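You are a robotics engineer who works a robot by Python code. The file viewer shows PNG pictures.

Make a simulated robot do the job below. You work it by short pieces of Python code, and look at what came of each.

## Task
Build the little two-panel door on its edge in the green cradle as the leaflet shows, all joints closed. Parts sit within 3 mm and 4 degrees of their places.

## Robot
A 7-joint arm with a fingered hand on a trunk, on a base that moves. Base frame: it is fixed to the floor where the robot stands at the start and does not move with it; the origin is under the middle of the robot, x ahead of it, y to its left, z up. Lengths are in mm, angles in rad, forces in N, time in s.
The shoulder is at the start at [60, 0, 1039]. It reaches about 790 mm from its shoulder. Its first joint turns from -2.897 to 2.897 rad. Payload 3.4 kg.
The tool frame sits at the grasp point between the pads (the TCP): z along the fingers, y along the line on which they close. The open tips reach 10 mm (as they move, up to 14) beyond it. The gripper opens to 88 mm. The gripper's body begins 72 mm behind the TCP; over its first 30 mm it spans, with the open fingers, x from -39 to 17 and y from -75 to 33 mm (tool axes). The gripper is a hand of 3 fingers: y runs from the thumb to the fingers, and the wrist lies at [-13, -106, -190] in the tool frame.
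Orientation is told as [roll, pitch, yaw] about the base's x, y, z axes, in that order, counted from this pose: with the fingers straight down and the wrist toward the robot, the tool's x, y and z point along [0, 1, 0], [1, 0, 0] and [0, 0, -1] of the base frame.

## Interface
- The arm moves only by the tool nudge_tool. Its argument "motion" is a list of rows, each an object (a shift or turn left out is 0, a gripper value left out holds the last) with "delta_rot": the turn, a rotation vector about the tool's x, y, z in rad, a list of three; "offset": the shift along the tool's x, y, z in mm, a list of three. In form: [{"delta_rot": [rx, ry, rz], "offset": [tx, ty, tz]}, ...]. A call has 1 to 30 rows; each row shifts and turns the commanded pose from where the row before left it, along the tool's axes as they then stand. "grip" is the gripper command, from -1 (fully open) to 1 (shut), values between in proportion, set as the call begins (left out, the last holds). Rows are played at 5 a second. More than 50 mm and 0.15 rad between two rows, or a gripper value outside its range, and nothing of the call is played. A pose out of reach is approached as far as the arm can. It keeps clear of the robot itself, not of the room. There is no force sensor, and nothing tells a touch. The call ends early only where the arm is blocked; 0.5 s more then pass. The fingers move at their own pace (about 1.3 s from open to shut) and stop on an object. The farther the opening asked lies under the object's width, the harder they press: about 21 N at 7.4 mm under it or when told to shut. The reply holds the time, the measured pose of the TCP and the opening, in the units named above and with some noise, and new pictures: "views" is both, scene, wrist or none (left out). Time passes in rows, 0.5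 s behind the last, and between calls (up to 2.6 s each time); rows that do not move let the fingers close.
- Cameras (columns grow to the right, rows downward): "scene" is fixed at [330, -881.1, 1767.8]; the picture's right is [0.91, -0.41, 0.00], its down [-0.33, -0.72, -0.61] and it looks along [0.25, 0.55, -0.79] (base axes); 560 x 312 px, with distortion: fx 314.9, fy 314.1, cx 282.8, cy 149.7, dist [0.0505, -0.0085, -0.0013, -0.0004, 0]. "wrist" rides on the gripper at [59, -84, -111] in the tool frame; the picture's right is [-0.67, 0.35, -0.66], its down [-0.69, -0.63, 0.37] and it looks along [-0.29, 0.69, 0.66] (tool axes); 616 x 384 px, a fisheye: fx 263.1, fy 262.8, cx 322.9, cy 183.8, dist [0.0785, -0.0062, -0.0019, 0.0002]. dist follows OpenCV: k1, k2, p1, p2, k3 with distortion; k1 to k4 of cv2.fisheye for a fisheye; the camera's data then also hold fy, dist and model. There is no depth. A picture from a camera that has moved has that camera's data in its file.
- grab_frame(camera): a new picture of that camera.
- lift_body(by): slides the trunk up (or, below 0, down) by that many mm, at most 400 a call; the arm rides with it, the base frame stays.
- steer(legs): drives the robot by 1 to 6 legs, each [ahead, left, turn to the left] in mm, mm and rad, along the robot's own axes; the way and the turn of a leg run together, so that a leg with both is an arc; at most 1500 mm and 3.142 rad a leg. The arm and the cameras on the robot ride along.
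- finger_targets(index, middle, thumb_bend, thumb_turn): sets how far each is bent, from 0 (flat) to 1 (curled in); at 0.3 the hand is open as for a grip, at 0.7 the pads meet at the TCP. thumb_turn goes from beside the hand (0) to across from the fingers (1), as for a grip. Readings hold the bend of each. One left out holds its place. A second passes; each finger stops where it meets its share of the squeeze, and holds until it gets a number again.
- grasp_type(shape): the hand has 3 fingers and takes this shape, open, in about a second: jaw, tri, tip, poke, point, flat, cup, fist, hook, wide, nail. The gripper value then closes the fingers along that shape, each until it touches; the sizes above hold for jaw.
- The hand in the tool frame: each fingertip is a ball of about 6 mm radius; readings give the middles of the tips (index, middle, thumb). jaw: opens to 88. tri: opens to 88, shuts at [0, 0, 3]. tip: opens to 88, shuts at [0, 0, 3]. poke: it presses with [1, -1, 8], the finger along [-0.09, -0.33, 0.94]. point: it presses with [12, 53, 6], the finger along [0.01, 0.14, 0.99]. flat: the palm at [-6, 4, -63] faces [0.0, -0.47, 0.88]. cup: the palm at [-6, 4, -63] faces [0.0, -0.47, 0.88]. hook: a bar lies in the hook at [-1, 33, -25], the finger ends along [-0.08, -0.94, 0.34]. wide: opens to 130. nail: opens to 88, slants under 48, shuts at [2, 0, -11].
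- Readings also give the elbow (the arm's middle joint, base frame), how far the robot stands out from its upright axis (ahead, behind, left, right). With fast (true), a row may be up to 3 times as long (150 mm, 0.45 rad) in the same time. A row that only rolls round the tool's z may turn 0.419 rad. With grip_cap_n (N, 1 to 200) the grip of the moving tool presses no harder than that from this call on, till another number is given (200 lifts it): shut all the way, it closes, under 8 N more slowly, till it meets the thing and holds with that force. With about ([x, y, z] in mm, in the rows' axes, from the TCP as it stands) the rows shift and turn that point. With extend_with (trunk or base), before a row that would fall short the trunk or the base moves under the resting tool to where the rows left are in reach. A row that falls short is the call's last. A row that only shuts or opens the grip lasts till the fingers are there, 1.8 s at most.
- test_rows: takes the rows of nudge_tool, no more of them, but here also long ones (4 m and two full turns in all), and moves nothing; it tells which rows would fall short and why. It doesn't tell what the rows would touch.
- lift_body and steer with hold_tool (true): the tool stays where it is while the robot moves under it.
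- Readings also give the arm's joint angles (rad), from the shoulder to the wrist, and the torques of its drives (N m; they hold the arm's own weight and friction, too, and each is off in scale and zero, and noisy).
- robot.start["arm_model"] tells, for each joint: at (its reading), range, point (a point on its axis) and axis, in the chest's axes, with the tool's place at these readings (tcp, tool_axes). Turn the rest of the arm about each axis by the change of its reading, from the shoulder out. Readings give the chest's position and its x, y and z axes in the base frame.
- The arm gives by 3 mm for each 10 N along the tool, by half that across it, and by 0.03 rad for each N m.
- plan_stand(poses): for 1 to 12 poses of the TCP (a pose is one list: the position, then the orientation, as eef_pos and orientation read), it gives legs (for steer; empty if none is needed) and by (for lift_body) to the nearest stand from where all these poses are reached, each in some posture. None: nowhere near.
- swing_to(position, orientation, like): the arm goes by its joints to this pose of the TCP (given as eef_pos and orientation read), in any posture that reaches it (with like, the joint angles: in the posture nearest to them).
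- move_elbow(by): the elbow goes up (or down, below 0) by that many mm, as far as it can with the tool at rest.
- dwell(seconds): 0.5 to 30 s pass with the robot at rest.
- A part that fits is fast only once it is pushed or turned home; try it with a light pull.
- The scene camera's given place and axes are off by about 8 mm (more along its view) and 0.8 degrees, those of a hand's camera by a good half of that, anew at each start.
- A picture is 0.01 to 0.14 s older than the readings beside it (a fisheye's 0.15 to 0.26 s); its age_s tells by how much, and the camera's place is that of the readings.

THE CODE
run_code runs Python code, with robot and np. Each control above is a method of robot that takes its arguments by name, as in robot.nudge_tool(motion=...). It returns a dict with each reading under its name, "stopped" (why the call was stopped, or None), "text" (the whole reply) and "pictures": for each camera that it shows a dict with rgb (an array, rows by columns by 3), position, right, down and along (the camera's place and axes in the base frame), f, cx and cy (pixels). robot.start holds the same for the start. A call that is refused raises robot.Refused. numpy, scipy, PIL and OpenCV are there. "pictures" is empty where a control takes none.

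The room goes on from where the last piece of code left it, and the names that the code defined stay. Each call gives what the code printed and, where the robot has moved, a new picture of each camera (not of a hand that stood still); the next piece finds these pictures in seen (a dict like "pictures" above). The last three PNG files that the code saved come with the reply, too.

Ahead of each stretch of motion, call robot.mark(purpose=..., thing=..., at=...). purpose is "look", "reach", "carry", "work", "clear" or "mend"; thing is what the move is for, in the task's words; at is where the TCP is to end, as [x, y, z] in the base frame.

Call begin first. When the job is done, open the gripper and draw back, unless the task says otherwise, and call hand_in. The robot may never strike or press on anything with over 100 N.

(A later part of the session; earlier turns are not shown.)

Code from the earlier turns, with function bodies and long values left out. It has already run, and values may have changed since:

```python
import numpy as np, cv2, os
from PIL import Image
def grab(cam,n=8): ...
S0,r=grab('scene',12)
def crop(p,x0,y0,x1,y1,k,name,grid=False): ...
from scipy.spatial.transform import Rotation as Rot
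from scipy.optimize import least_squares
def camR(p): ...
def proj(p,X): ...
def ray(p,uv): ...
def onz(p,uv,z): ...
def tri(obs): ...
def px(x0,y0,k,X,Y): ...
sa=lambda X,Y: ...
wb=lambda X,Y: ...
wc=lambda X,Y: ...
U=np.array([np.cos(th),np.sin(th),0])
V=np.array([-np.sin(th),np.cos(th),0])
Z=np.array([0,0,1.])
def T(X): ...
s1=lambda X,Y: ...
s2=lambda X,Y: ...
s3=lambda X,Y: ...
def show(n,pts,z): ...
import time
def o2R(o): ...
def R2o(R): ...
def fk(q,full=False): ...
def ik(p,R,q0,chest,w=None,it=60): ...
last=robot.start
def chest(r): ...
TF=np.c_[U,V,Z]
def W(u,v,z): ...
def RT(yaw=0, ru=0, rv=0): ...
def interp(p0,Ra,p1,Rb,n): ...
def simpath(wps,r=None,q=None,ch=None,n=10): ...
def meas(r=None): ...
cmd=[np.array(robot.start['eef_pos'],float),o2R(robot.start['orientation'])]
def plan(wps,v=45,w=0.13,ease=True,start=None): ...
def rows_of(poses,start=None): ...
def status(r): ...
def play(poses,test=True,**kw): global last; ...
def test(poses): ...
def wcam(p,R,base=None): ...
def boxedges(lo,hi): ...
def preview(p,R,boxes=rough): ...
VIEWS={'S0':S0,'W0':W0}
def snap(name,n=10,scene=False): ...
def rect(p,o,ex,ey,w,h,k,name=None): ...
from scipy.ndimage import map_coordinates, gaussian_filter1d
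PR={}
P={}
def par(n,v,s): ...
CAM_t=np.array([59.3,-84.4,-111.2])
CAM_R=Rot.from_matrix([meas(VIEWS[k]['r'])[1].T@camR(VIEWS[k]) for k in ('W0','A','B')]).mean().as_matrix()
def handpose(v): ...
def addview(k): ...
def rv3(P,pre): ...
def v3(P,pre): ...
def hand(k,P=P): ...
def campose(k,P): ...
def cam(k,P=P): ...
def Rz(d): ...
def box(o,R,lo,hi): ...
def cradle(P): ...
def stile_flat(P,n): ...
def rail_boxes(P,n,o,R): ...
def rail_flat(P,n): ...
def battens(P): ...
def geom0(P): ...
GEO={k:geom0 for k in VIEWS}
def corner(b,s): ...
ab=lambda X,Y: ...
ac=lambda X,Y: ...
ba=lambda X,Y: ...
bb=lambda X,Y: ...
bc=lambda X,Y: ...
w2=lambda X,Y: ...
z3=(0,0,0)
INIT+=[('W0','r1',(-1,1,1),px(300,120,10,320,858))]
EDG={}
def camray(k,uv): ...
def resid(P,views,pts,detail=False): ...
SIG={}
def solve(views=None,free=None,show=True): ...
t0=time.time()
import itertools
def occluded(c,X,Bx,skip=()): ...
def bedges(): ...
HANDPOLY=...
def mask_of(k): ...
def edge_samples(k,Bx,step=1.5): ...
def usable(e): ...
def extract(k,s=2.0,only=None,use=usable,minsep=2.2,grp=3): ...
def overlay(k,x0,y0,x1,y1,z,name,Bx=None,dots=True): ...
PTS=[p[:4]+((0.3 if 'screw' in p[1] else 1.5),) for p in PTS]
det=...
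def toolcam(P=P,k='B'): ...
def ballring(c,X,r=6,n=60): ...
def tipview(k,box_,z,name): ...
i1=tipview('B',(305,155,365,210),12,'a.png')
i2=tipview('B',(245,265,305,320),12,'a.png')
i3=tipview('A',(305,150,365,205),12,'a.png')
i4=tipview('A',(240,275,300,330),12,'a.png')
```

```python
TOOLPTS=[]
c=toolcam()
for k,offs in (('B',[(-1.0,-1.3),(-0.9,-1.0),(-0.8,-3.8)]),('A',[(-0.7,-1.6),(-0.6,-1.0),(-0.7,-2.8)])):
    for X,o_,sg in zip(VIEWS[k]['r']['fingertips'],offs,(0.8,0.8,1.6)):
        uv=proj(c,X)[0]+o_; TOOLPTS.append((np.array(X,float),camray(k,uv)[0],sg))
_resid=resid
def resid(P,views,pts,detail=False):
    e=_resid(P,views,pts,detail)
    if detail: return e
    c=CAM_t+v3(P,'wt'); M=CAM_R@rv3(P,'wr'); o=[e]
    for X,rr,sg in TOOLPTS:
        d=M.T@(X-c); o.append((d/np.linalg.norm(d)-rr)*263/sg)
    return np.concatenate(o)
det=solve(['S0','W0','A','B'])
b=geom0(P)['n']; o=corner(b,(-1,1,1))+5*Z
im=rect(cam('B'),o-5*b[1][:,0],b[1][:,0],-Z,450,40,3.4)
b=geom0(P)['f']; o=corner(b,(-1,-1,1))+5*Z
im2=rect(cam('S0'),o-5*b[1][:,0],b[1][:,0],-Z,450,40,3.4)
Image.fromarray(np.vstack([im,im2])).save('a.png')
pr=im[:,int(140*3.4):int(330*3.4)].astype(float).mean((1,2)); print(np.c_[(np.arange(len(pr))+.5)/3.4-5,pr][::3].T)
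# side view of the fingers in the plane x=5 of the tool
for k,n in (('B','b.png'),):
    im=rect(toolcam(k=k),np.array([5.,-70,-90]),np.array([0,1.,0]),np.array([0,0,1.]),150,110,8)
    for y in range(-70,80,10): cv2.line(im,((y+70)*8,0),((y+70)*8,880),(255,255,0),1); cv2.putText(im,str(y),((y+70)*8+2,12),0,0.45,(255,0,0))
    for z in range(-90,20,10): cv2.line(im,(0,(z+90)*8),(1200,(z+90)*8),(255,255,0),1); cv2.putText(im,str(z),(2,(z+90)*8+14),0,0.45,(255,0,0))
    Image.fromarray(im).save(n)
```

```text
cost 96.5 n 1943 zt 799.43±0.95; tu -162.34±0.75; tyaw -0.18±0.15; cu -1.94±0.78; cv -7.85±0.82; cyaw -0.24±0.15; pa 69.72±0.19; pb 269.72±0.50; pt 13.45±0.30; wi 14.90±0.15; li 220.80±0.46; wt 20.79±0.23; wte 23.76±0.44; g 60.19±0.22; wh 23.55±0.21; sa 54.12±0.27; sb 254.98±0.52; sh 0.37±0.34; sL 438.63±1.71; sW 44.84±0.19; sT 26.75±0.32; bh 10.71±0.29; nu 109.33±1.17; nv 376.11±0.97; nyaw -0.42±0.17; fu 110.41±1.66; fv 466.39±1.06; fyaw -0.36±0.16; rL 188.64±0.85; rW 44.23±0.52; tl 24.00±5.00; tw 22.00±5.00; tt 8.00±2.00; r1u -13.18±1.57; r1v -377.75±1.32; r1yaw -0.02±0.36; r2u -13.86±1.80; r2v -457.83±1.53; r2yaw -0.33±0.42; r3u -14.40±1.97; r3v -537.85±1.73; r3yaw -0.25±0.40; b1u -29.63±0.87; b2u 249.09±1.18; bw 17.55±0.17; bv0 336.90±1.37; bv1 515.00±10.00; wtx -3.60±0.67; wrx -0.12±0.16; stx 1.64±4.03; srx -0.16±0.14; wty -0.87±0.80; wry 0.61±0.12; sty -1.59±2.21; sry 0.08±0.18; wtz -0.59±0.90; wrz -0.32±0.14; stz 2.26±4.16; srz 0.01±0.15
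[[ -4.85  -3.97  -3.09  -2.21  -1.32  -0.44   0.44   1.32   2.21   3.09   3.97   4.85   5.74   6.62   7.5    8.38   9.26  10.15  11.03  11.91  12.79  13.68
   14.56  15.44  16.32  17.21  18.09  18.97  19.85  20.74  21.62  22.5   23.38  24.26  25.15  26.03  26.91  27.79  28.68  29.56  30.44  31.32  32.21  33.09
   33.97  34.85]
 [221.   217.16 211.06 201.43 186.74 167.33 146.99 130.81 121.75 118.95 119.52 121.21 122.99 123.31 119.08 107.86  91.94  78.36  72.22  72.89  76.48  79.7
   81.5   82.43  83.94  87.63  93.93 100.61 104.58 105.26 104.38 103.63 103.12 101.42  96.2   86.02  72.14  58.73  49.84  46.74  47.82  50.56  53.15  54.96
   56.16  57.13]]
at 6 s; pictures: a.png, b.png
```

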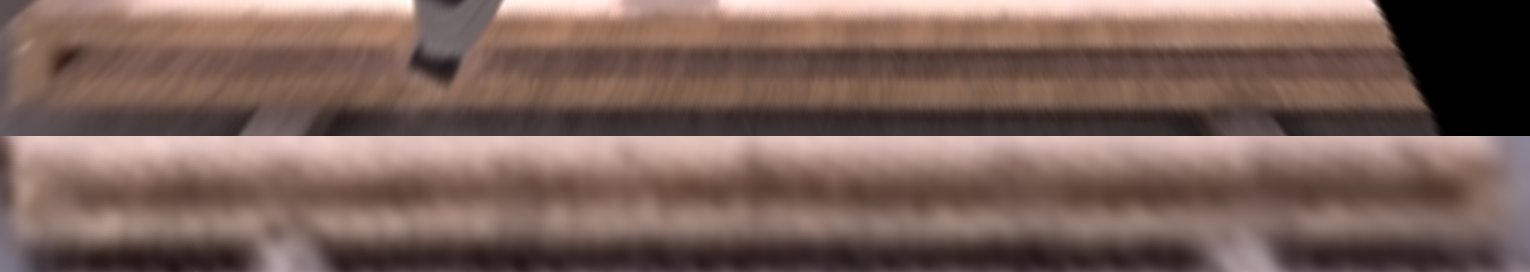

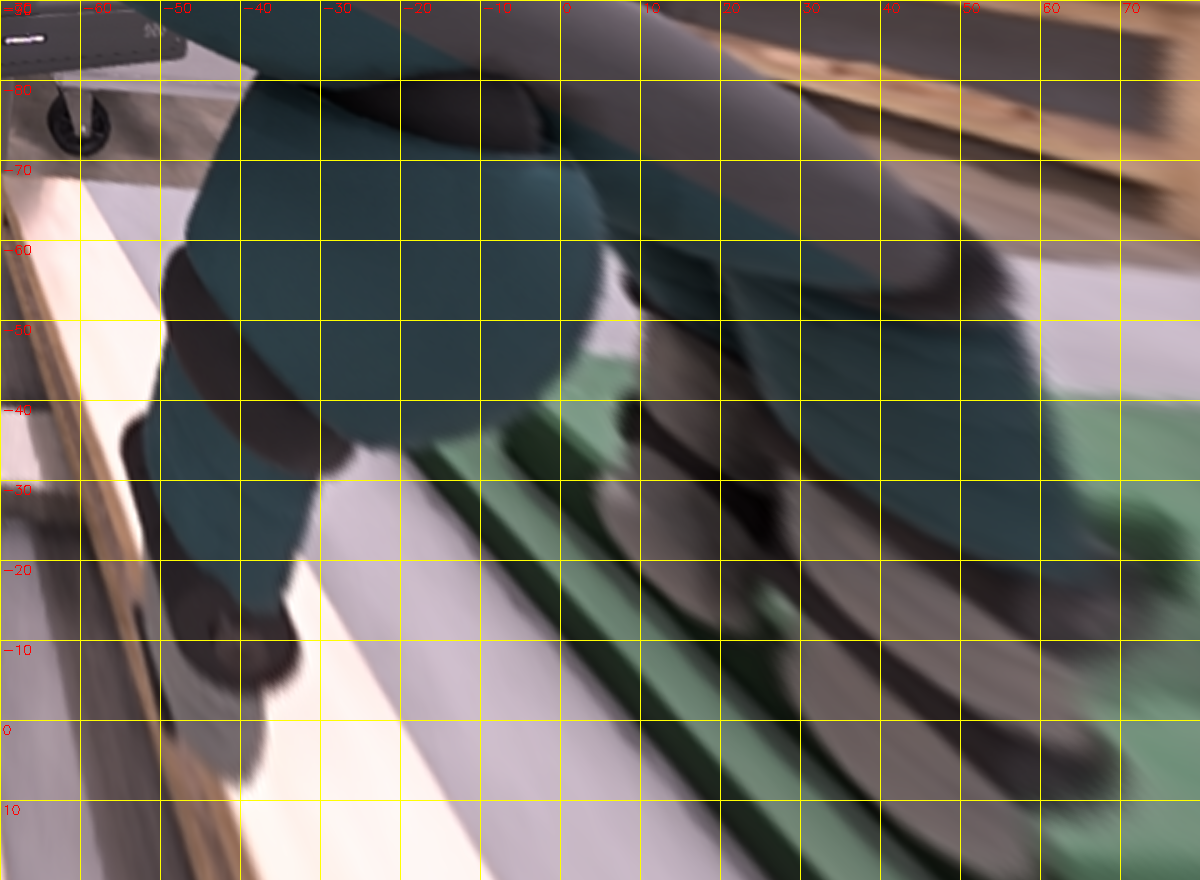

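```python
G1=(W(100,375.7,830.6),RT(-90.4,-9))
path=plan([(W(95,379,870),RT(-90.4,-9)),G1],v=25)
test(path)
_=simpath([G1])
```

```text
6 rows: every row is in reach
fingertips at the last pose, as now bent (base frame): [[527.0, 221.0, 834.0], [514.0, 218.0, 834.0], [500.0, 299.0, 821.0]]
q [-0.51  1.31  0.66  0.76 -1.28  1.77  2.32] err 0.0 elbow [-157.  334. 1081.] wrist [  88.  510. 1001.]
at 6 s; pictures: scene, wrist
```

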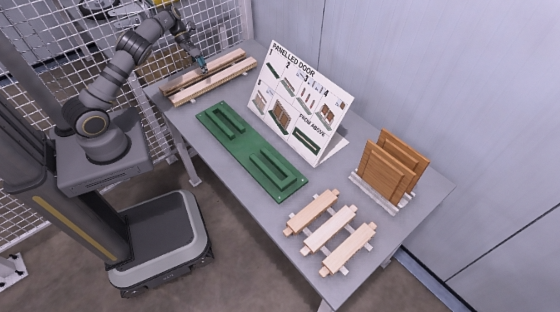

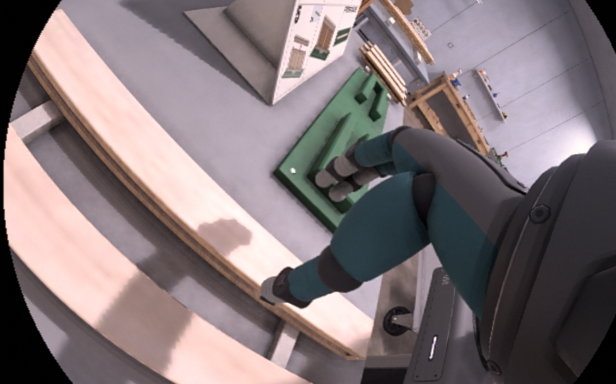

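```python
def Ru(d,ax=None): return Rot.from_rotvec(np.radians(d)*(U if ax is None else ax)).as_matrix()
def tip_poses(G,piv,ax,ths,dv,dz):
    return [(piv+V*a+Z*b+Ru(t,ax)@(G[0]-piv),Ru(t,ax)@G[1]) for t,a,b in zip(ths,dv,dz)]
b=geom0(P)['n']; ax=b[1][:,0]; piv=corner(b,(0,-1,-1))
wp=tip_poses(G1,piv,ax,[15,35,55,68],[3,10,19,22],[2,3,2.5,0])
p2=plan(wp,v=20,w=0.11,start=G1)
test(path+p2)
_=simpath([G1]+wp)
for p,R in wp: print(T(p))
```

```text
19 rows: every row is in reach
fingertips at the last pose, as now bent (base frame): [[524.0, 233.0, 801.0], [510.0, 229.0, 801.0], [508.0, 273.0, 873.0]]
q [-0.51  1.31  0.66  0.76 -1.28  1.77  2.32] err 0.0 elbow [-157.  334. 1081.] wrist [  88.  510. 1001.]
q [-0.29  1.16  0.79  1.02 -1.16  1.59  2.35] err 0.0 elbow [-156.  282. 1120.] wrist [  88.  458. 1037.]
q [-0.01  1.09  0.95  1.22 -1.02  1.36  2.29] err 0.0 elbow [-165.  217. 1141.] wrist [  87.  382. 1059.]
q [ 0.24  1.15  1.09  1.32 -0.88  1.17  2.13] err 0.0 elbow [-178.  159. 1130.] wrist [  87.  306. 1050.]
q [ 0.38  1.26  1.17  1.34 -0.8   1.09  1.99] err 0.0 elbow [-186.  125. 1105.] wrist [  86.  257. 1027.]
[[ 99.96 372.66 837.58]]
[[ 99.89 370.   842.49]]
[[ 99.81 368.59 842.35]]
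[[ 99.76 365.02 838.15]]
at 6 s; pictures: scene, wrist
```

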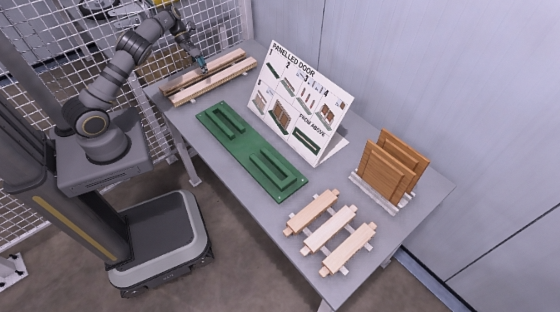

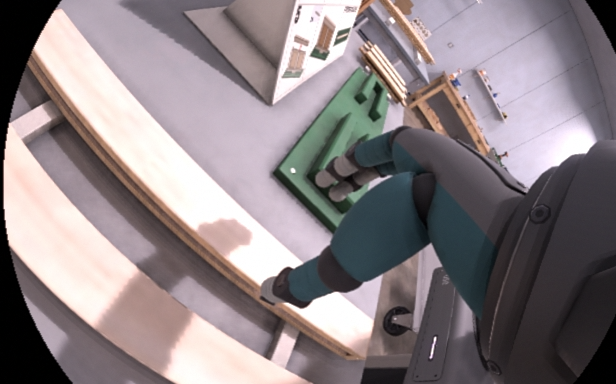

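```python
robot.mark(purpose='reach',thing='bottom stile',at=list(G1[0]))
r=play(path,grip=-0.32)
C=snap('C'); addview('C'); GEO['C']=geom0
extract('C',s=3); det=solve(['S0','W0','A','B','C'])
overlay('C',0,0,460,384,3.2,'a.png')
p,R=hand('C'); print(T(p),T(p+np.array(last['fingertips'])@R.T))
```

```text
t 8.3 stopped None tcp(T) [ 98.46 377.33 831.5 ] err(T) [-1.54  1.63  0.9 ] rot err deg [-0.17  0.06 -0.05] width 59.0 bend [0.44, 0.43, 0.43, 0.99]
  q [-0.529, 1.304, 0.632, 0.747, -1.25, 1.772, 2.307] tq [0.04, -12.7, 1.18, -4.14, -0.41, 0.25, -0.1] elbow [-161.  337. 1081.] chest [0.1, 1.6, 1038.6] tips [[5.5, 34.7, 2.8], [-8.0, 35.0, 2.7], [0.0, -34.6, 3.0]]
cost 196.0 n 2193 zt 800.14±0.80; tu -162.47±0.70; tyaw -0.33±0.13; cu -2.97±0.69; cv -7.54±0.77; cyaw -0.29±0.13; pa 69.50±0.18; pb 269.03±0.45; pt 13.78±0.24; wi 14.84±0.14; li 220.21±0.42; wt 20.75±0.21; wte 23.79±0.44; g 60.04±0.21; wh 23.54±0.19; sa 53.94±0.27; sb 254.37±0.48; sh 0.31±0.34; sL 439.05±1.69; sW 44.98±0.16; sT 26.91±0.22; bh 10.88±0.20; nu 107.52±1.05; nv 375.87±0.89; nyaw -0.33±0.14; fu 109.63±1.61; fv 466.33±0.97; fyaw -0.41±0.14; rL 188.41±0.80; rW 44.18±0.51; tl 24.00±5.00; tw 22.00±5.00; tt 8.00±2.00; r1u -14.52±1.42; r1v -376.60±1.21; r1yaw -0.01±0.36; r2u -15.18±1.64; r2v -456.57±1.41; r2yaw -0.32±0.42; r3u -15.74±1.79; r3v -536.42±1.59; r3yaw -0.24±0.40; b1u -31.03±0.72; b2u 248.28±0.91; bw 17.54±0.13; bv0 336.53±1.34; bv1 515.00±10.00; wtx -3.30±0.64; wrx -0.22±0.14; stx -0.40±3.88; srx -0.10±0.14; wty -0.76±0.78; wry 0.62±0.10; sty -0.48±2.07; sry 0.12±0.17; wtz -0.74±0.87; wrz -0.36±0.12; stz 0.67±4.08; srz 0.01±0.14
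[[ 99.   377.1  829.73]] [[104.23 342.35 832.5 ]
 [ 90.73 342.18 832.65]
 [ 99.26 410.78 821.25]]
at 8 s; pictures: scene, wrist, a.png
```

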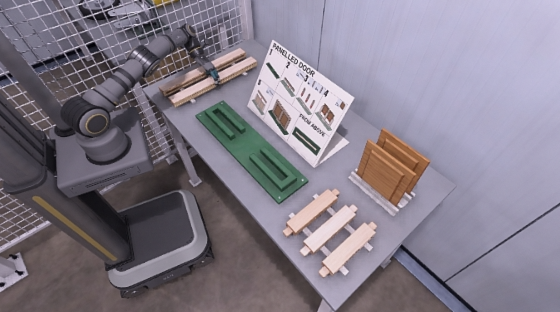

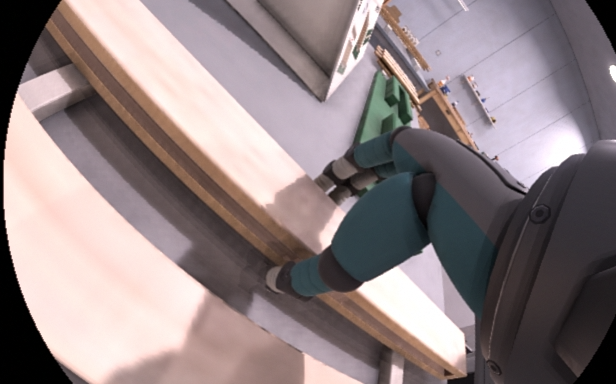

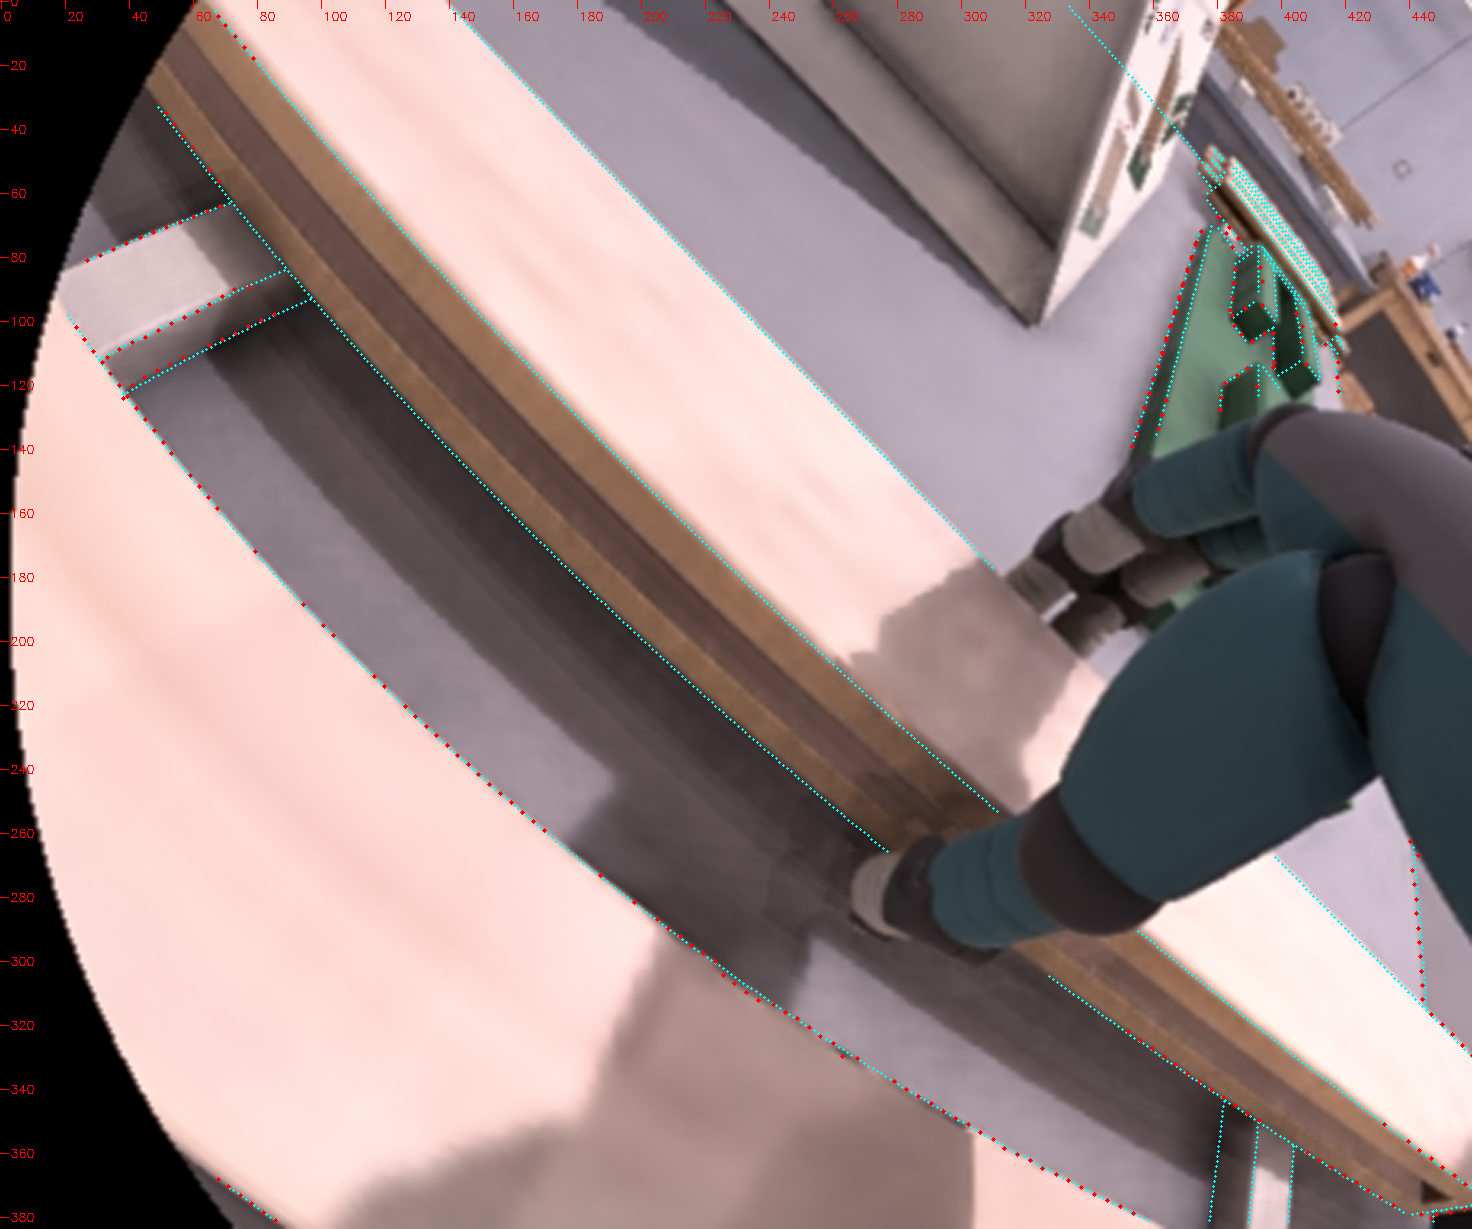

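```python
for s in (3,1.5):
    extract('C',s=s); det=solve(['S0','W0','A','B','C'],show=(s==1.5))
print([d for d in det if d[0]=='C'])
print({n:round(P[n],2) for n in P if '_' in n})
p,R=hand('C'); print(T(p),T(p+np.array(last['fingertips'])@R.T),'top',P['zt']+P['bh']+P['sT'])
```

```text
cost 166.2 n 2458 zt 800.25±0.80; tu -162.51±0.69; tyaw -0.37±0.13; cu -3.03±0.68; cv -7.32±0.77; cyaw -0.36±0.13; pa 69.43±0.17; pb 269.01±0.45; pt 13.90±0.23; wi 14.86±0.14; li 220.18±0.42; wt 20.73±0.21; wte 23.84±0.44; g 60.00±0.21; wh 23.52±0.19; sa 53.90±0.26; sb 254.36±0.48; sh 0.26±0.34; sL 438.95±1.69; sW 44.88±0.15; sT 27.09±0.17; bh 10.89±0.18; nu 107.65±1.06; nv 375.97±0.88; nyaw -0.45±0.14; fu 110.18±1.62; fv 466.34±0.97; fyaw -0.42±0.14; rL 188.01±0.79; rW 44.13±0.51; tl 24.00±5.00; tw 22.00±5.00; tt 8.00±2.00; r1u -15.05±1.40; r1v -376.29±1.21; r1yaw -0.06±0.36; r2u -15.90±1.61; r2v -456.16±1.41; r2yaw -0.37±0.41; r3u -16.71±1.75; r3v -535.86±1.59; r3yaw -0.29±0.40; b1u -30.52±0.72; b2u 248.39±0.91; bw 17.52±0.12; bv0 336.99±1.34; bv1 515.00±10.00; wtx -3.27±0.64; wrx -0.22±0.13; stx -0.33±3.85; srx -0.06±0.14; wty -0.80±0.78; wry 0.61±0.10; sty -0.50±2.06; sry 0.11±0.17; wtz -0.83±0.87; wrz -0.31±0.12; stz -0.68±4.04; srz 0.09±0.14
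[('C', 'plate', ((-1, -1, 1), (1, -1, 1)), 3, 1.0, 0.63), ('C', 'plate', ((1, -1, -1), (1, 1, -1)), 16, 0.01, 0.13), ('C', 'plate', ((1, -1, 1), (1, 1, 1)), 14, -0.08, 0.09), ('C', 'plate', ((-1, 1, -1), (-1, 1, 1)), 1, -0.21, 0.0), ('C', 'wallNR', ((-1, 1, 1), (1, 1, 1)), 1, -0.28, 0.0), ('C', 'wallNR', ((1, -1, -1), (1, 1, -1)), 3, 0.06, 0.05), ('C', 'wallNR', ((1, -1, 1), (1, 1, 1)), 3, -0.36, 0.39), ('C', 'wallFL', ((1, -1, -1), (1, 1, -1)), 2, -0.13, 0.08), ('C', 'wallFL', ((1, -1, 1), (1, 1, 1)), 1, 0.23, 0.0), ('C', 'wallFL', ((1, -1, -1), (1, -1, 1)), 3, -0.07, 0.01), ('C', 'wallFR', ((-1, 1, -1), (1, 1, -1)), 2, 0.19, 0.01), ('C', 'wallFR', ((-1, 1, 1), (1, 1, 1)), 1, -0.21, 0.0), ('C', 'wallFR', ((1, -1, -1), (1, 1, -1)), 4, 0.06, 0.06), ('C', 'wallFR', ((1, -1, 1), (1, 1, 1)), 2, -0.67, 0.21), ('C', 'wallFR', ((-1, 1, -1), (-1, 1, 1)), 2, -0.09, 0.01), ('C', 'wallFR', ((1, 1, -1), (1, 1, 1)), 2, -0.43, 0.23), ('C', 'table', ((-1, -1, 1), (-1, 1, 1)), 12, 0.92, 0.62), ('C', 'b1', ((-1, -1, 1), (-1, 1, 1)), 5, 0.05, 0.1), ('C', 'b1', ((1, -1, -1), (1, 1, -1)), 3, 0.34, 0.09), ('C', 'b1', ((1, -1, 1), (1, 1, 1)), 7, 0.04, 0.35), ('C', 'b2', ((-1, -1, -1), (-1, 1, -1)), 12, 0.63, 0.28), ('C', 'b2', ((-1, -1, 1), (-1, 1, 1)), 12, -0.46, 0.35), ('C', 'b2', ((1, -1, 1), (1, 1, 1)), 11, -0.08, 0.04), ('C', 'n', ((-1, -1, 1), (1, -1, 1)), 73, 0.02, 0.12), ('C', 'n', ((-1, 1, -1), (1, 1, -1)), 95, 0.58, 0.19), ('C', 'n', ((-1, 1, 1), (1, 1, 1)), 100, 0.0, 0.35), ('C', 'n', ((-1, -1, 1), (-1, 1, 1)), 9, -0.31, 0.17), ('C', 'n', ((-1, 1, -1), (-1, 1, 1)), 5, 0.41, 0.13), ('C', 'f', ((-1, -1, 1), (1, -1, 1)), 93, 0.03, 0.13), ('C', 'f', ((-1, 1, 1), (1, 1, 1)), 5, -0.1, 0.04), ('C', 'r1', ((-1, 1, -1), (1, 1, -1)), 4, 0.01, 0.28), ('C', 'r1', ((-1, 1, 1), (1, 1, 1)), 1, -0.29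, 0.0), ('C', 'r1', ((-1, 1, -1), (-1, 1, 1)), 1, 0.12, 0.0), ('C', 'r3', ((1, 1, -1), (1, 1, 1)), 1, 0.83, 0.0)]
{'W0_tx': np.float64(0.35), 'W0_rx': np.float64(0.1), 'W0_ty': np.float64(0.28), 'W0_ry': np.float64(0.01), 'W0_tz': np.float64(0.33), 'W0_rz': np.float64(0.05), 'A_tx': np.float64(-0.36), 'A_rx': np.float64(0.11), 'A_ty': np.float64(0.26), 'A_ry': np.float64(0.05), 'A_tz': np.float64(0.78), 'A_rz': np.float64(-0.04), 'B_tx': np.float64(-0.49), 'B_rx': np.float64(-0.25), 'B_ty': np.float64(-0.47), 'B_ry': np.float64(0.29), 'B_tz': np.float64(0.42), 'B_rz': np.float64(-0.08), 'C_tx': np.float64(0.52), 'C_rx': np.float64(0.04), 'C_ty': np.float64(-0.0), 'C_ry': np.float64(-0.06), 'C_tz': np.float64(-1.52), 'C_rz': np.float64(0.02)}
[[ 98.82 377.   829.68]] [[104.07 342.27 832.47]
 [ 90.57 342.08 832.61]
 [ 99.06 410.68 821.19]] top 838.2216674455432
at 8 s; pictures: none, as the robot has not moved
```

```python
robot.mark(purpose='reach',thing='bottom stile',at=list(cmd[0]-V+1.5*Z))
pz=(cmd[0]-1.0*V+1.5*Z,cmd[1].copy())
r=play([pz]*4,grip=1)
D=snap('D'); crop(D,150,100,460,384,4.5,'a.png',20)
p,R=handpose(D); print(T(p),T(p+np.array(last['fingertips'])@R.T))
```

```text
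t 9.7 stopped None tcp(T) [ 99.84 375.99 832.7 ] err(T) [-0.16  1.29  0.6 ] rot err deg [-0.17  0.18 -0.06] width 37.6 bend [0.54, 0.53, 0.52, 1.0]
  q [-0.527, 1.3, 0.63, 0.747, -1.25, 1.772, 2.302] tq [-0.58, -13.25, 1.24, -4.41, -0.47, 0.39, -0.03] elbow [-160.  335. 1081.] chest [0.2, 1.6, 1038.6] tips [[4.4, 23.6, 3.1], [-8.8, 23.9, 2.6], [0.3, -27.1, 2.5]]
[[ 99.47 375.86 832.56]] [[103.69 352.03 833.26]
 [ 90.49 351.92 833.81]
 [ 99.96 402.21 825.77]]
at 10 s; pictures: scene, wrist, a.png
```

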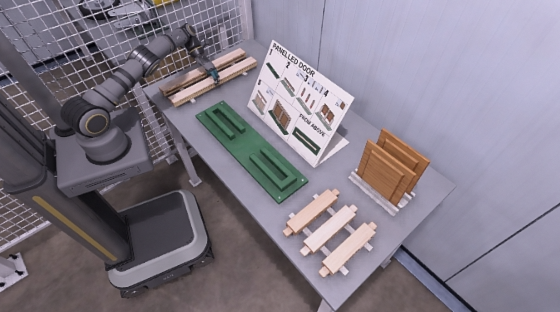

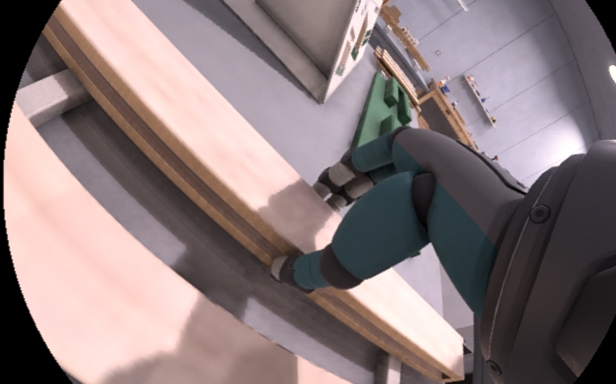

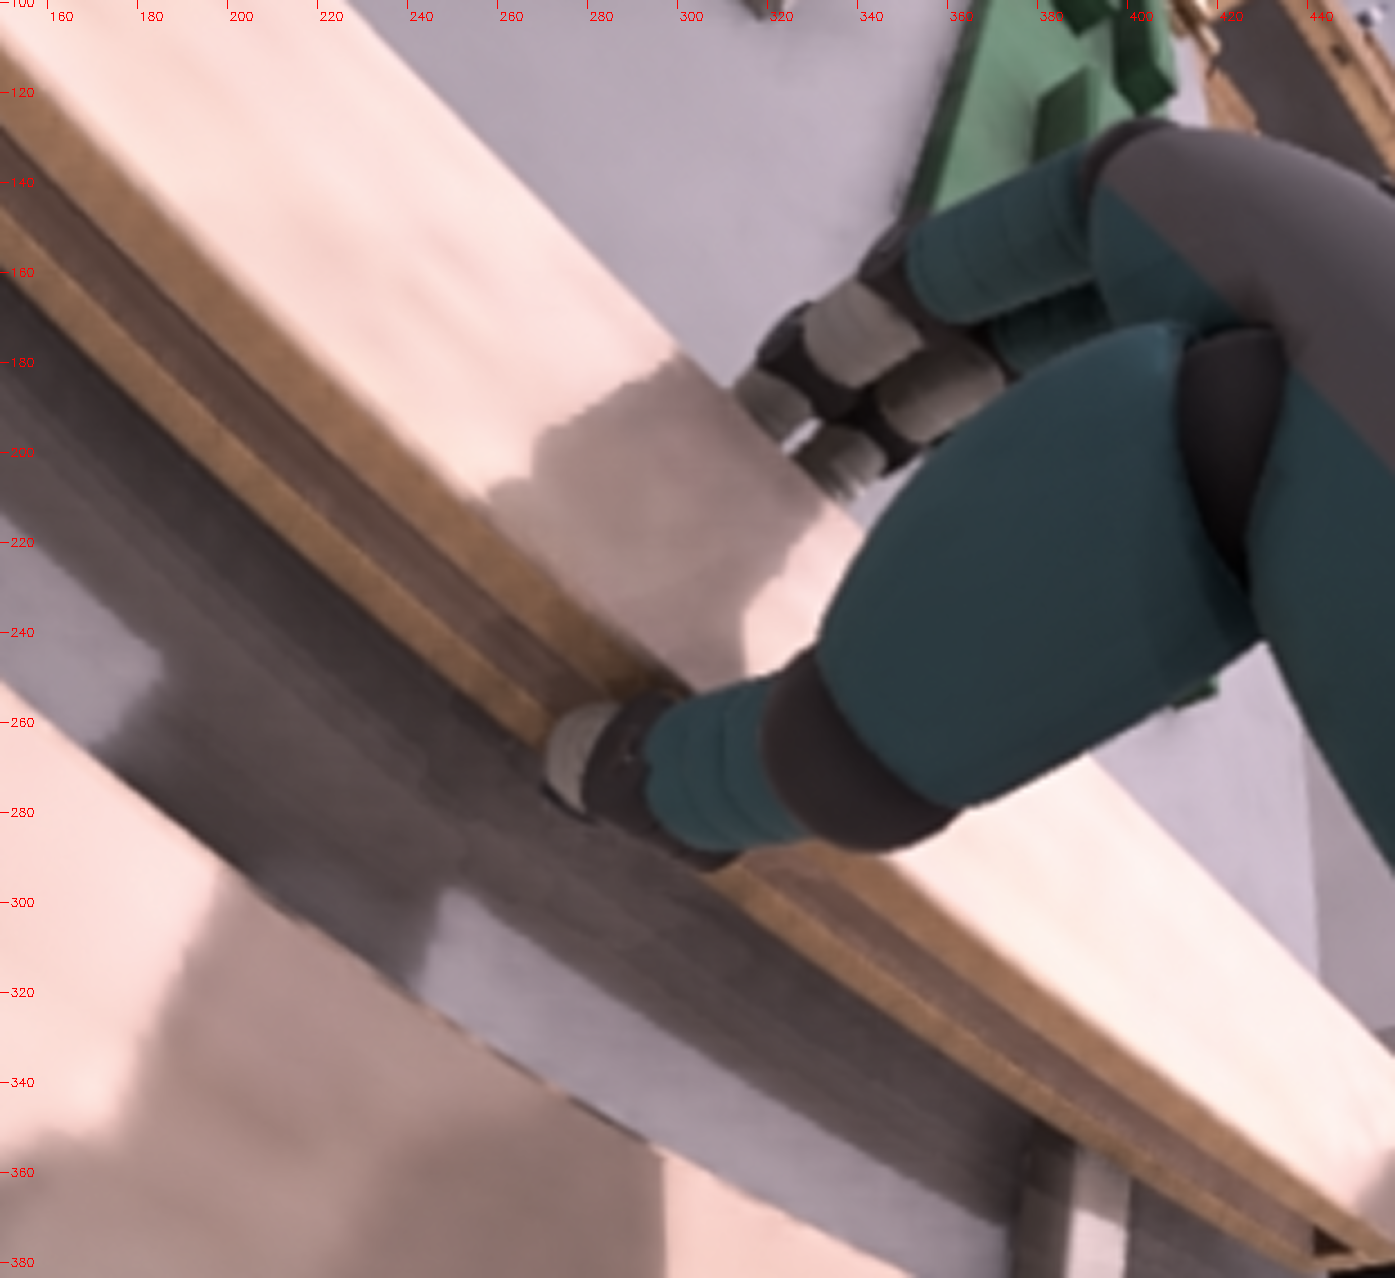

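```python
par('gw',9.3,1); par('ge',10,3)
def stile_boxes(P,n,o,R):
    # x along the length, y toward the groove, z through the thickness
    return {n:(o,R,np.array([P['sL'],P['sW'],P['sT']])/2),
            n+'G':box(o,R,(-P['sL']/2+P['ge'],P['sW']/2-0.2,-P['gw']/2),(P['sL']/2-P['ge'],P['sW']/2+0.02,P['gw']/2))}
BASE={}
def freeobj(pre,o,R,st=5,sr=5):
    BASE[pre]=(o.copy(),R.copy()); st=np.ones(3)*st; sr=np.ones(3)*sr
    for i,a in enumerate('xyz'): par(pre+'t'+a,0,st[i]); par(pre+'r'+a,0,sr[i])
def objpose(pre,P=P):
    o,R=BASE[pre]; return o+R@v3(P,pre+'t'),R@rv3(P,pre+'r')
def pn(pre): return [pre+b+a for b in 'tr' for a in 'xyz']
def eul(R,Rref): return np.degrees(Rot.from_matrix(R@Rref.T).as_rotvec()@TF)
b=geom0(P)['n']; freeobj('Dn_',b[0]+3*V,b[1],3,3)
def gD(P):
    B=cradle(P); B.update(battens(P)); B['f']=stile_flat(P,'f'); B.update(stile_boxes(P,'n',*objpose('Dn_',P))); return B
addview('D'); GEO['D']=gD
def fit(k,free,ss=(4,2.5,1.5),views=None,show=True,**kw):
    for s in ss:
        for kk in (views or [k]): extract(kk,s=s,**kw)
        det=solve(views or [k],free,show=('all' if (s==ss[-1] and show) else False))
    return det
det=fit('D',pn('D_')+pn('Dn_')+['gw','ge'])
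o,R=objpose('Dn_'); print(T(o),eul(R,TF))
overlay('D',0,0,480,384,3.1,'a.png')
```

```text
cost 38.0 n 709 D_tx 0.34±0.19; D_ty -0.06±0.07; D_tz -0.14±0.10; D_rx -0.00±0.03; D_ry 0.22±0.07; D_rz -0.10±0.04; Dn_tx -0.99±2.00; Dn_ty -2.37±0.31; Dn_tz -0.41±0.32; Dn_rx -0.21±0.23; Dn_ry 0.43±0.16; Dn_rz -0.27±0.13; gw 9.71±0.23; ge 11.27±1.18
[[106.64 376.61 824.27]] [-0.21  0.43 -0.72]
at 10 s; pictures: a.png
```

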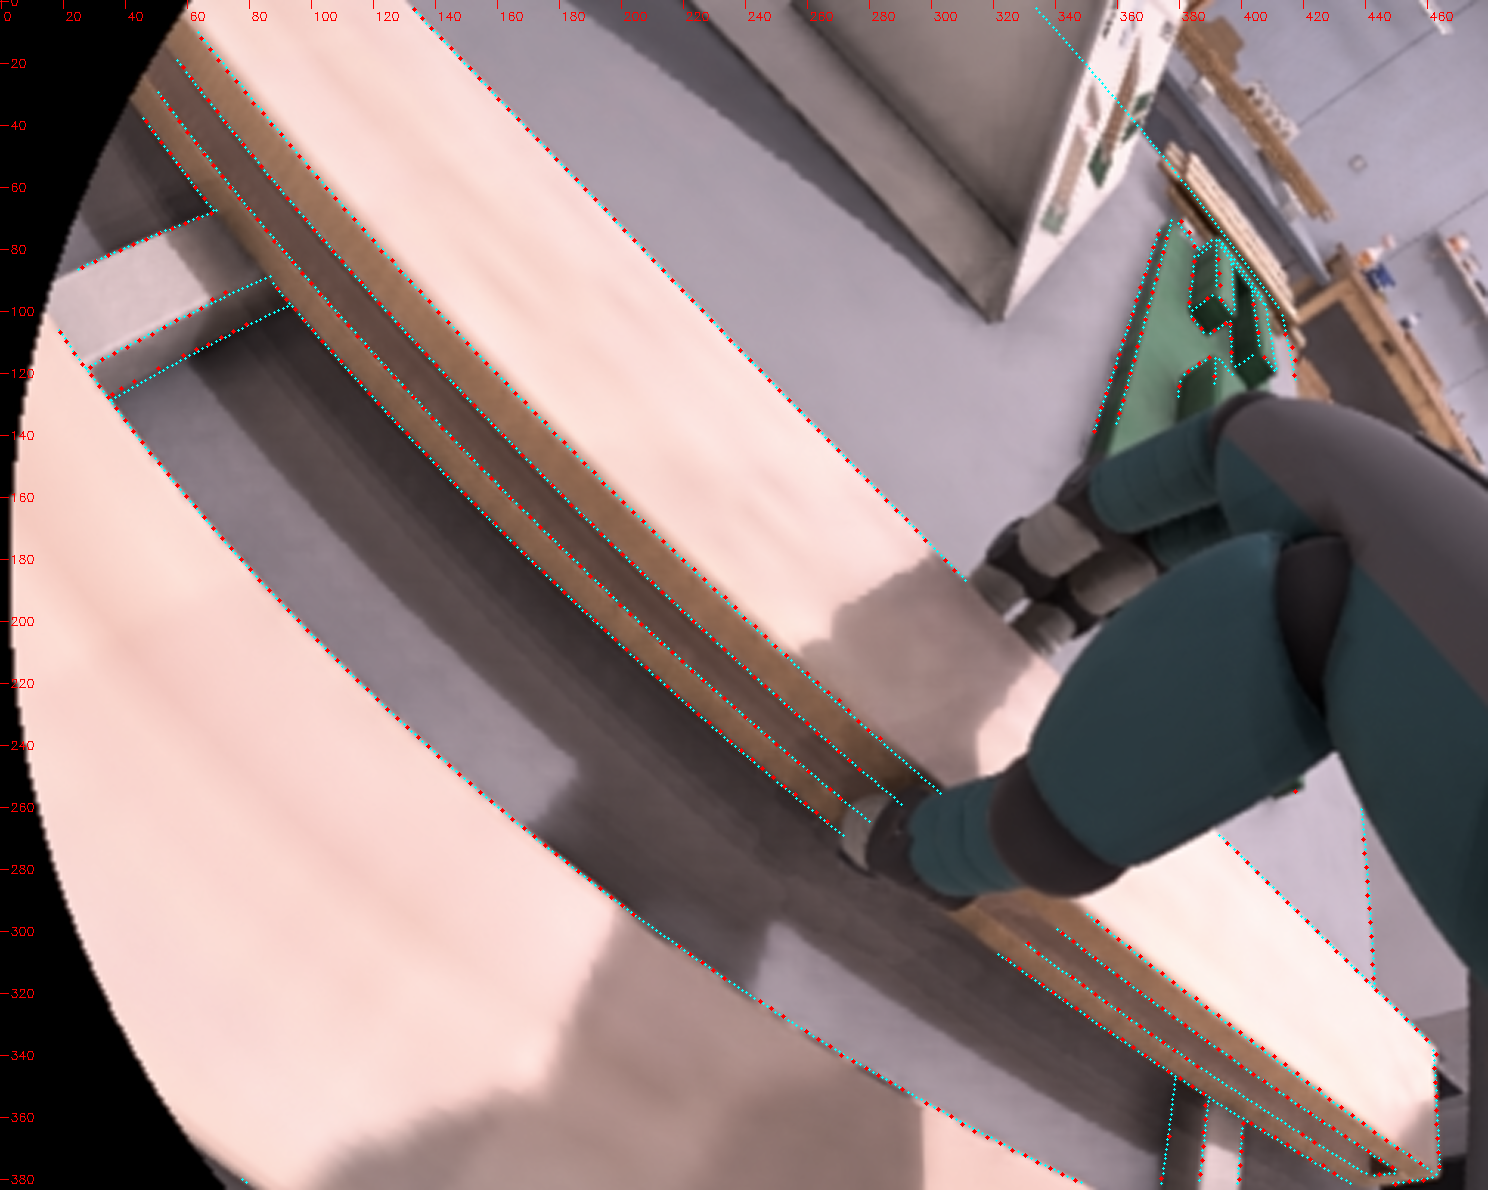

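```python
b=geom0(P)['n']; ax=b[1][:,0]; piv=corner(b,(0,-1,-1))+0.6*V
G=(cmd[0].copy(),cmd[1].copy())
wp=tip_poses(G,piv,ax,[15,35,55,68],[3,10,19,22],[2,3,2.5,0])
robot.mark(purpose='work',thing='bottom stile',at=list(wp[-1][0]))
p0,R0_=hand('D'); o,R=objpose('Dn_'); INH=(R0_.T@(o-p0),R0_.T@R)
r=play(plan(wp,v=20,w=0.11))
E=snap('E',scene=True); addview('E')
p,R=hand('E'); freeobj('En_',p+R@INH[0],R@INH[1],3,5)
def gE(P):
    B=cradle(P); B.update(battens(P)); B['f']=stile_flat(P,'f'); B.update(stile_boxes(P,'n',*objpose('En_',P))); return B
GEO['E']=gE
overlay('E',0,0,616,384,2.5,'a.png')
```

```text
t 12.7 stopped None tcp(T) [101.59 363.81 839.1 ] err(T) [ 1.84 -0.63  1.1 ] rot err deg [-0.21  0.04  0.11] width 33.8 bend [0.53, 0.53, 0.55, 1.0]
  q [0.372, 1.269, 1.18, 1.332, -0.81, 1.1, 1.998] tq [0.29, -10.89, 4.85, -2.08, 0.25, -0.27, -0.13] elbow [-185.  127. 1102.] chest [-0.1, 0.5, 1038.3] tips [[4.2, 23.7, 3.9], [-9.9, 23.8, 4.0], [-0.5, -25.0, 2.2]]
at 13 s; pictures: scene, wrist, a.png
```

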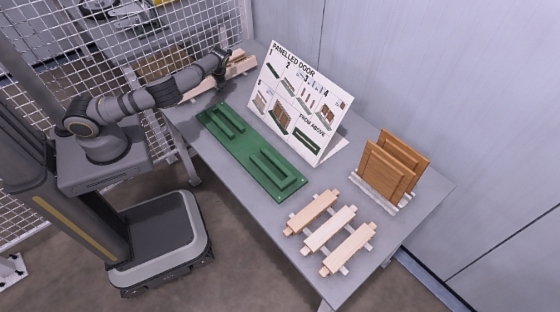

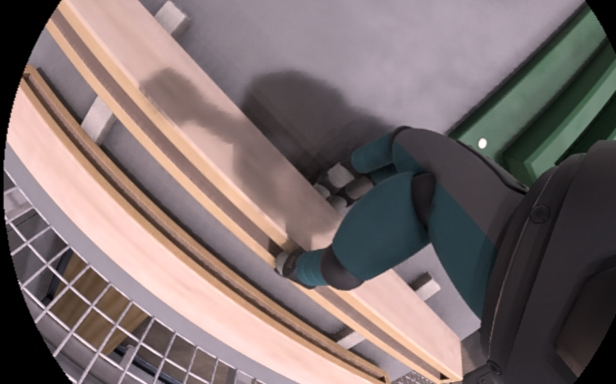

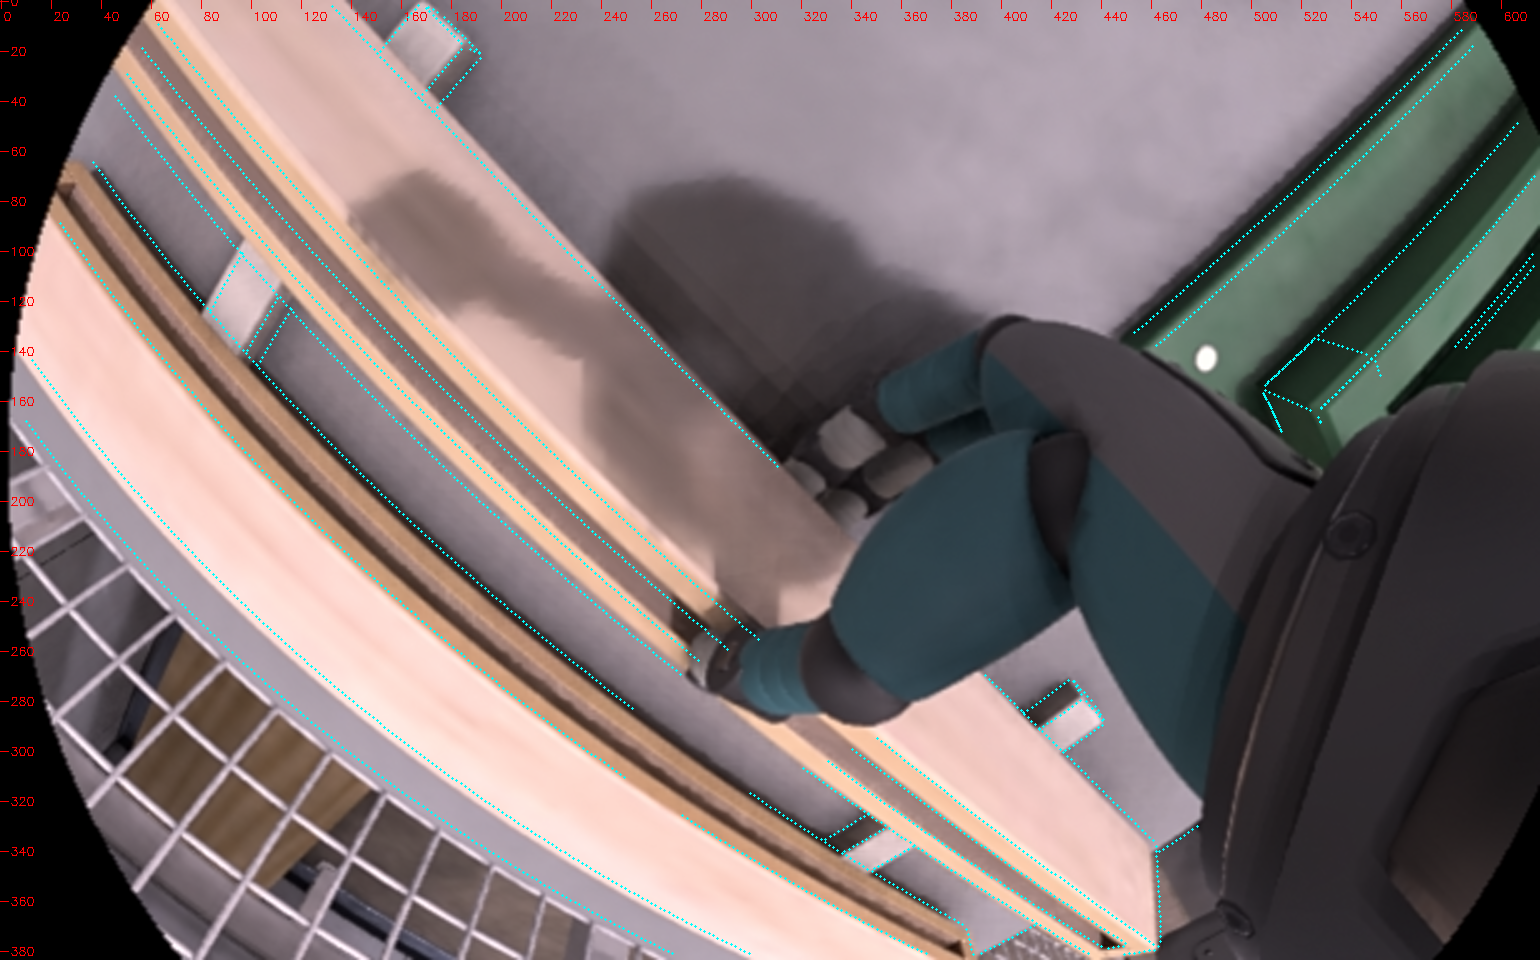

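```python
def stile_flatG(P,n,flip):
    b=stile_flat(P,n); R=b[1]@np.diag([1,-1,-1.]) if flip else b[1]
    return stile_boxes(P,n,b[0],R)
def static(P):
    B=cradle(P); B.update(battens(P)); B.update(stile_flatG(P,'f',True)); return B
def gE(P):
    B=static(P); B.update(stile_boxes(P,'n',*objpose('En_',P))); return B
GEO['E']=gE
# far stile keeps the same corner signs in the older views
det=fit('E',pn('E_')+pn('En_'),ss=(5,3,2),show=False)
t0=time.time()
det=solve(['S0','W0','A','B','C','D','E']); print(time.time()-t0)
extract('E',s=1.5); det=solve(['S0','W0','A','B','C','D','E'])
print({n:round(float(P[n]),2) for n in P if '_' in n})
o,R=objpose('En_'); print(T(o),eul(R,TF))
bx=gE(P)['n']; print('pivot ends',T(corner(bx,(-0.63,-1,-1))),T(corner(bx,(0.63,-1,-1))),'batten top',P['zt']+P['bh'])
p,R_=hand('E'); tips=p+np.array(last['fingertips'])@R_.T; print(T(tips)); print('in stile frame',(tips-o)@R)
overlay('E',0,0,616,384,2.5,'a.png'); crop(E,250,160,370,300,9,'b.png',10)
```

```text
cost 270.6 n 4385 zt 800.27±0.54; tu -161.55±0.55; tyaw -0.32±0.08; cu -2.11±0.49; cv -7.93±0.53; cyaw -0.18±0.08; pa 69.51±0.13; pb 269.29±0.36; pt 13.92±0.18; wi 14.87±0.13; li 220.49±0.35; wt 20.85±0.19; wte 23.29±0.35; g 60.14±0.19; wh 23.41±0.15; sa 53.99±0.26; sb 254.61±0.40; sh 0.20±0.34; sL 441.37±1.55; sW 45.07±0.13; sT 26.79±0.13; bh 10.82±0.13; nu 107.34±0.89; nv 376.09±0.49; nyaw -0.23±0.08; fu 108.69±1.04; fv 466.85±0.56; fyaw -0.25±0.07; rL 188.67±0.76; rW 44.21±0.51; tl 24.00±5.00; tw 22.00±5.00; tt 8.00±2.00; r1u -12.89±0.92; r1v -377.13±1.06; r1yaw 0.12±0.34; r2u -13.37±1.10; r2v -457.16±1.25; r2yaw -0.24±0.41; r3u -13.90±1.17; r3v -537.25±1.42; r3yaw -0.02±0.38; b1u -31.13±0.51; b2u 248.42±0.60; bw 17.55±0.09; bv0 336.99±0.52; bv1 515.00±10.00; wtx -3.26±0.44; wrx -0.05±0.09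; stx 0.50±3.62; srx -0.11±0.14; wty -1.47±0.52; wry 0.78±0.09; sty -1.05±1.92; sry 0.12±0.17; wtz -0.54±0.53; wrz -0.36±0.09; stz 2.33±3.90; srz -0.11±0.10; gw 9.93±0.14; ge 10.75±0.83
72.46617937088013
cost 268.5 n 4401 zt 800.26±0.54; tu -161.52±0.55; tyaw -0.31±0.08; cu -2.08±0.49; cv -7.95±0.53; cyaw -0.17±0.07; pa 69.51±0.13; pb 269.30±0.36; pt 13.92±0.18; wi 14.87±0.13; li 220.50±0.35; wt 20.85±0.19; wte 23.29±0.35; g 60.14±0.19; wh 23.41±0.15; sa 54.00±0.26; sb 254.62±0.40; sh 0.20±0.34; sL 441.41±1.55; sW 45.08±0.13; sT 26.79±0.13; bh 10.82±0.13; nu 107.33±0.89; nv 376.09±0.49; nyaw -0.22±0.08; fu 108.63±1.05; fv 466.85±0.56; fyaw -0.24±0.07; rL 188.68±0.76; rW 44.21±0.51; tl 24.00±5.00; tw 22.00±5.00; tt 8.00±2.00; r1u -12.80±0.91; r1v -377.17±1.06; r1yaw 0.13±0.34; r2u -13.26±1.09; r2v -457.20±1.25; r2yaw -0.23±0.41; r3u -13.78±1.17; r3v -537.30±1.42; r3yaw -0.01±0.38; b1u -31.16±0.51; b2u 248.41±0.60; bw 17.55±0.09; bv0 337.00±0.52; bv1 515.00±10.00; wtx -3.28±0.44; wrx -0.05±0.09; stx 0.61±3.62; srx -0.11±0.14; wty -1.46±0.52; wry 0.78±0.09; sty -1.10±1.92; sry 0.11±0.17; wtz -0.53±0.53; wrz -0.37±0.09; stz 2.39±3.90; srz -0.12±0.10; gw 9.93±0.14; ge 10.74±0.83
{'W0_tx': 0.57, 'W0_rx': 0.08, 'W0_ty': 0.37, 'W0_ry': 0.09, 'W0_tz': 0.19, 'W0_rz': 0.02, 'A_tx': -0.13, 'A_rx': 0.23, 'A_ty': -0.1, 'A_ry': 0.05, 'A_tz': 0.62, 'A_rz': -0.0, 'B_tx': -0.41, 'B_rx': -0.01, 'B_ty': -0.26, 'B_ry': 0.36, 'B_tz': 0.86, 'B_rz': 0.01, 'C_tx': 0.56, 'C_rx': 0.26, 'C_ty': 0.39, 'C_ry': -0.03, 'C_tz': -1.47, 'C_rz': 0.1, 'Dn_tx': -0.04, 'Dn_rx': -0.05, 'Dn_ty': -1.74, 'Dn_ry': 0.36, 'Dn_tz': -0.04, 'Dn_rz': -0.03, 'D_tx': 0.14, 'D_rx': 0.23, 'D_ty': 0.28, 'D_ry': 0.15, 'D_tz': 0.01, 'D_rz': 0.02, 'E_tx': -0.61, 'E_rx': -0.95, 'E_ty': -0.44, 'E_ry': -0.05, 'E_tz': -0.12, 'E_rz':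 -0.03, 'En_tx': -2.77, 'En_rx': -1.13, 'En_ty': -2.09, 'En_ry': -0.59, 'En_tz': -0.13, 'En_rz': -0.48}
[[104.17 372.37 834.35]] [66.52 -0.3  -1.14]
pivot ends [[-34.95 378.24 809.21]] [[243.09 373.12 807.47]] batten top 811.0807506769446
[[103.37 355.6  816.22]
 [ 89.27 355.73 816.12]
 [ 98.96 380.13 858.36]]
in stile frame [[ -0.38 -23.32   8.17]
 [-14.48 -23.54   8.21]
 [ -5.51  25.04   2.53]]
at 13 s; pictures: a.png, b.png
```

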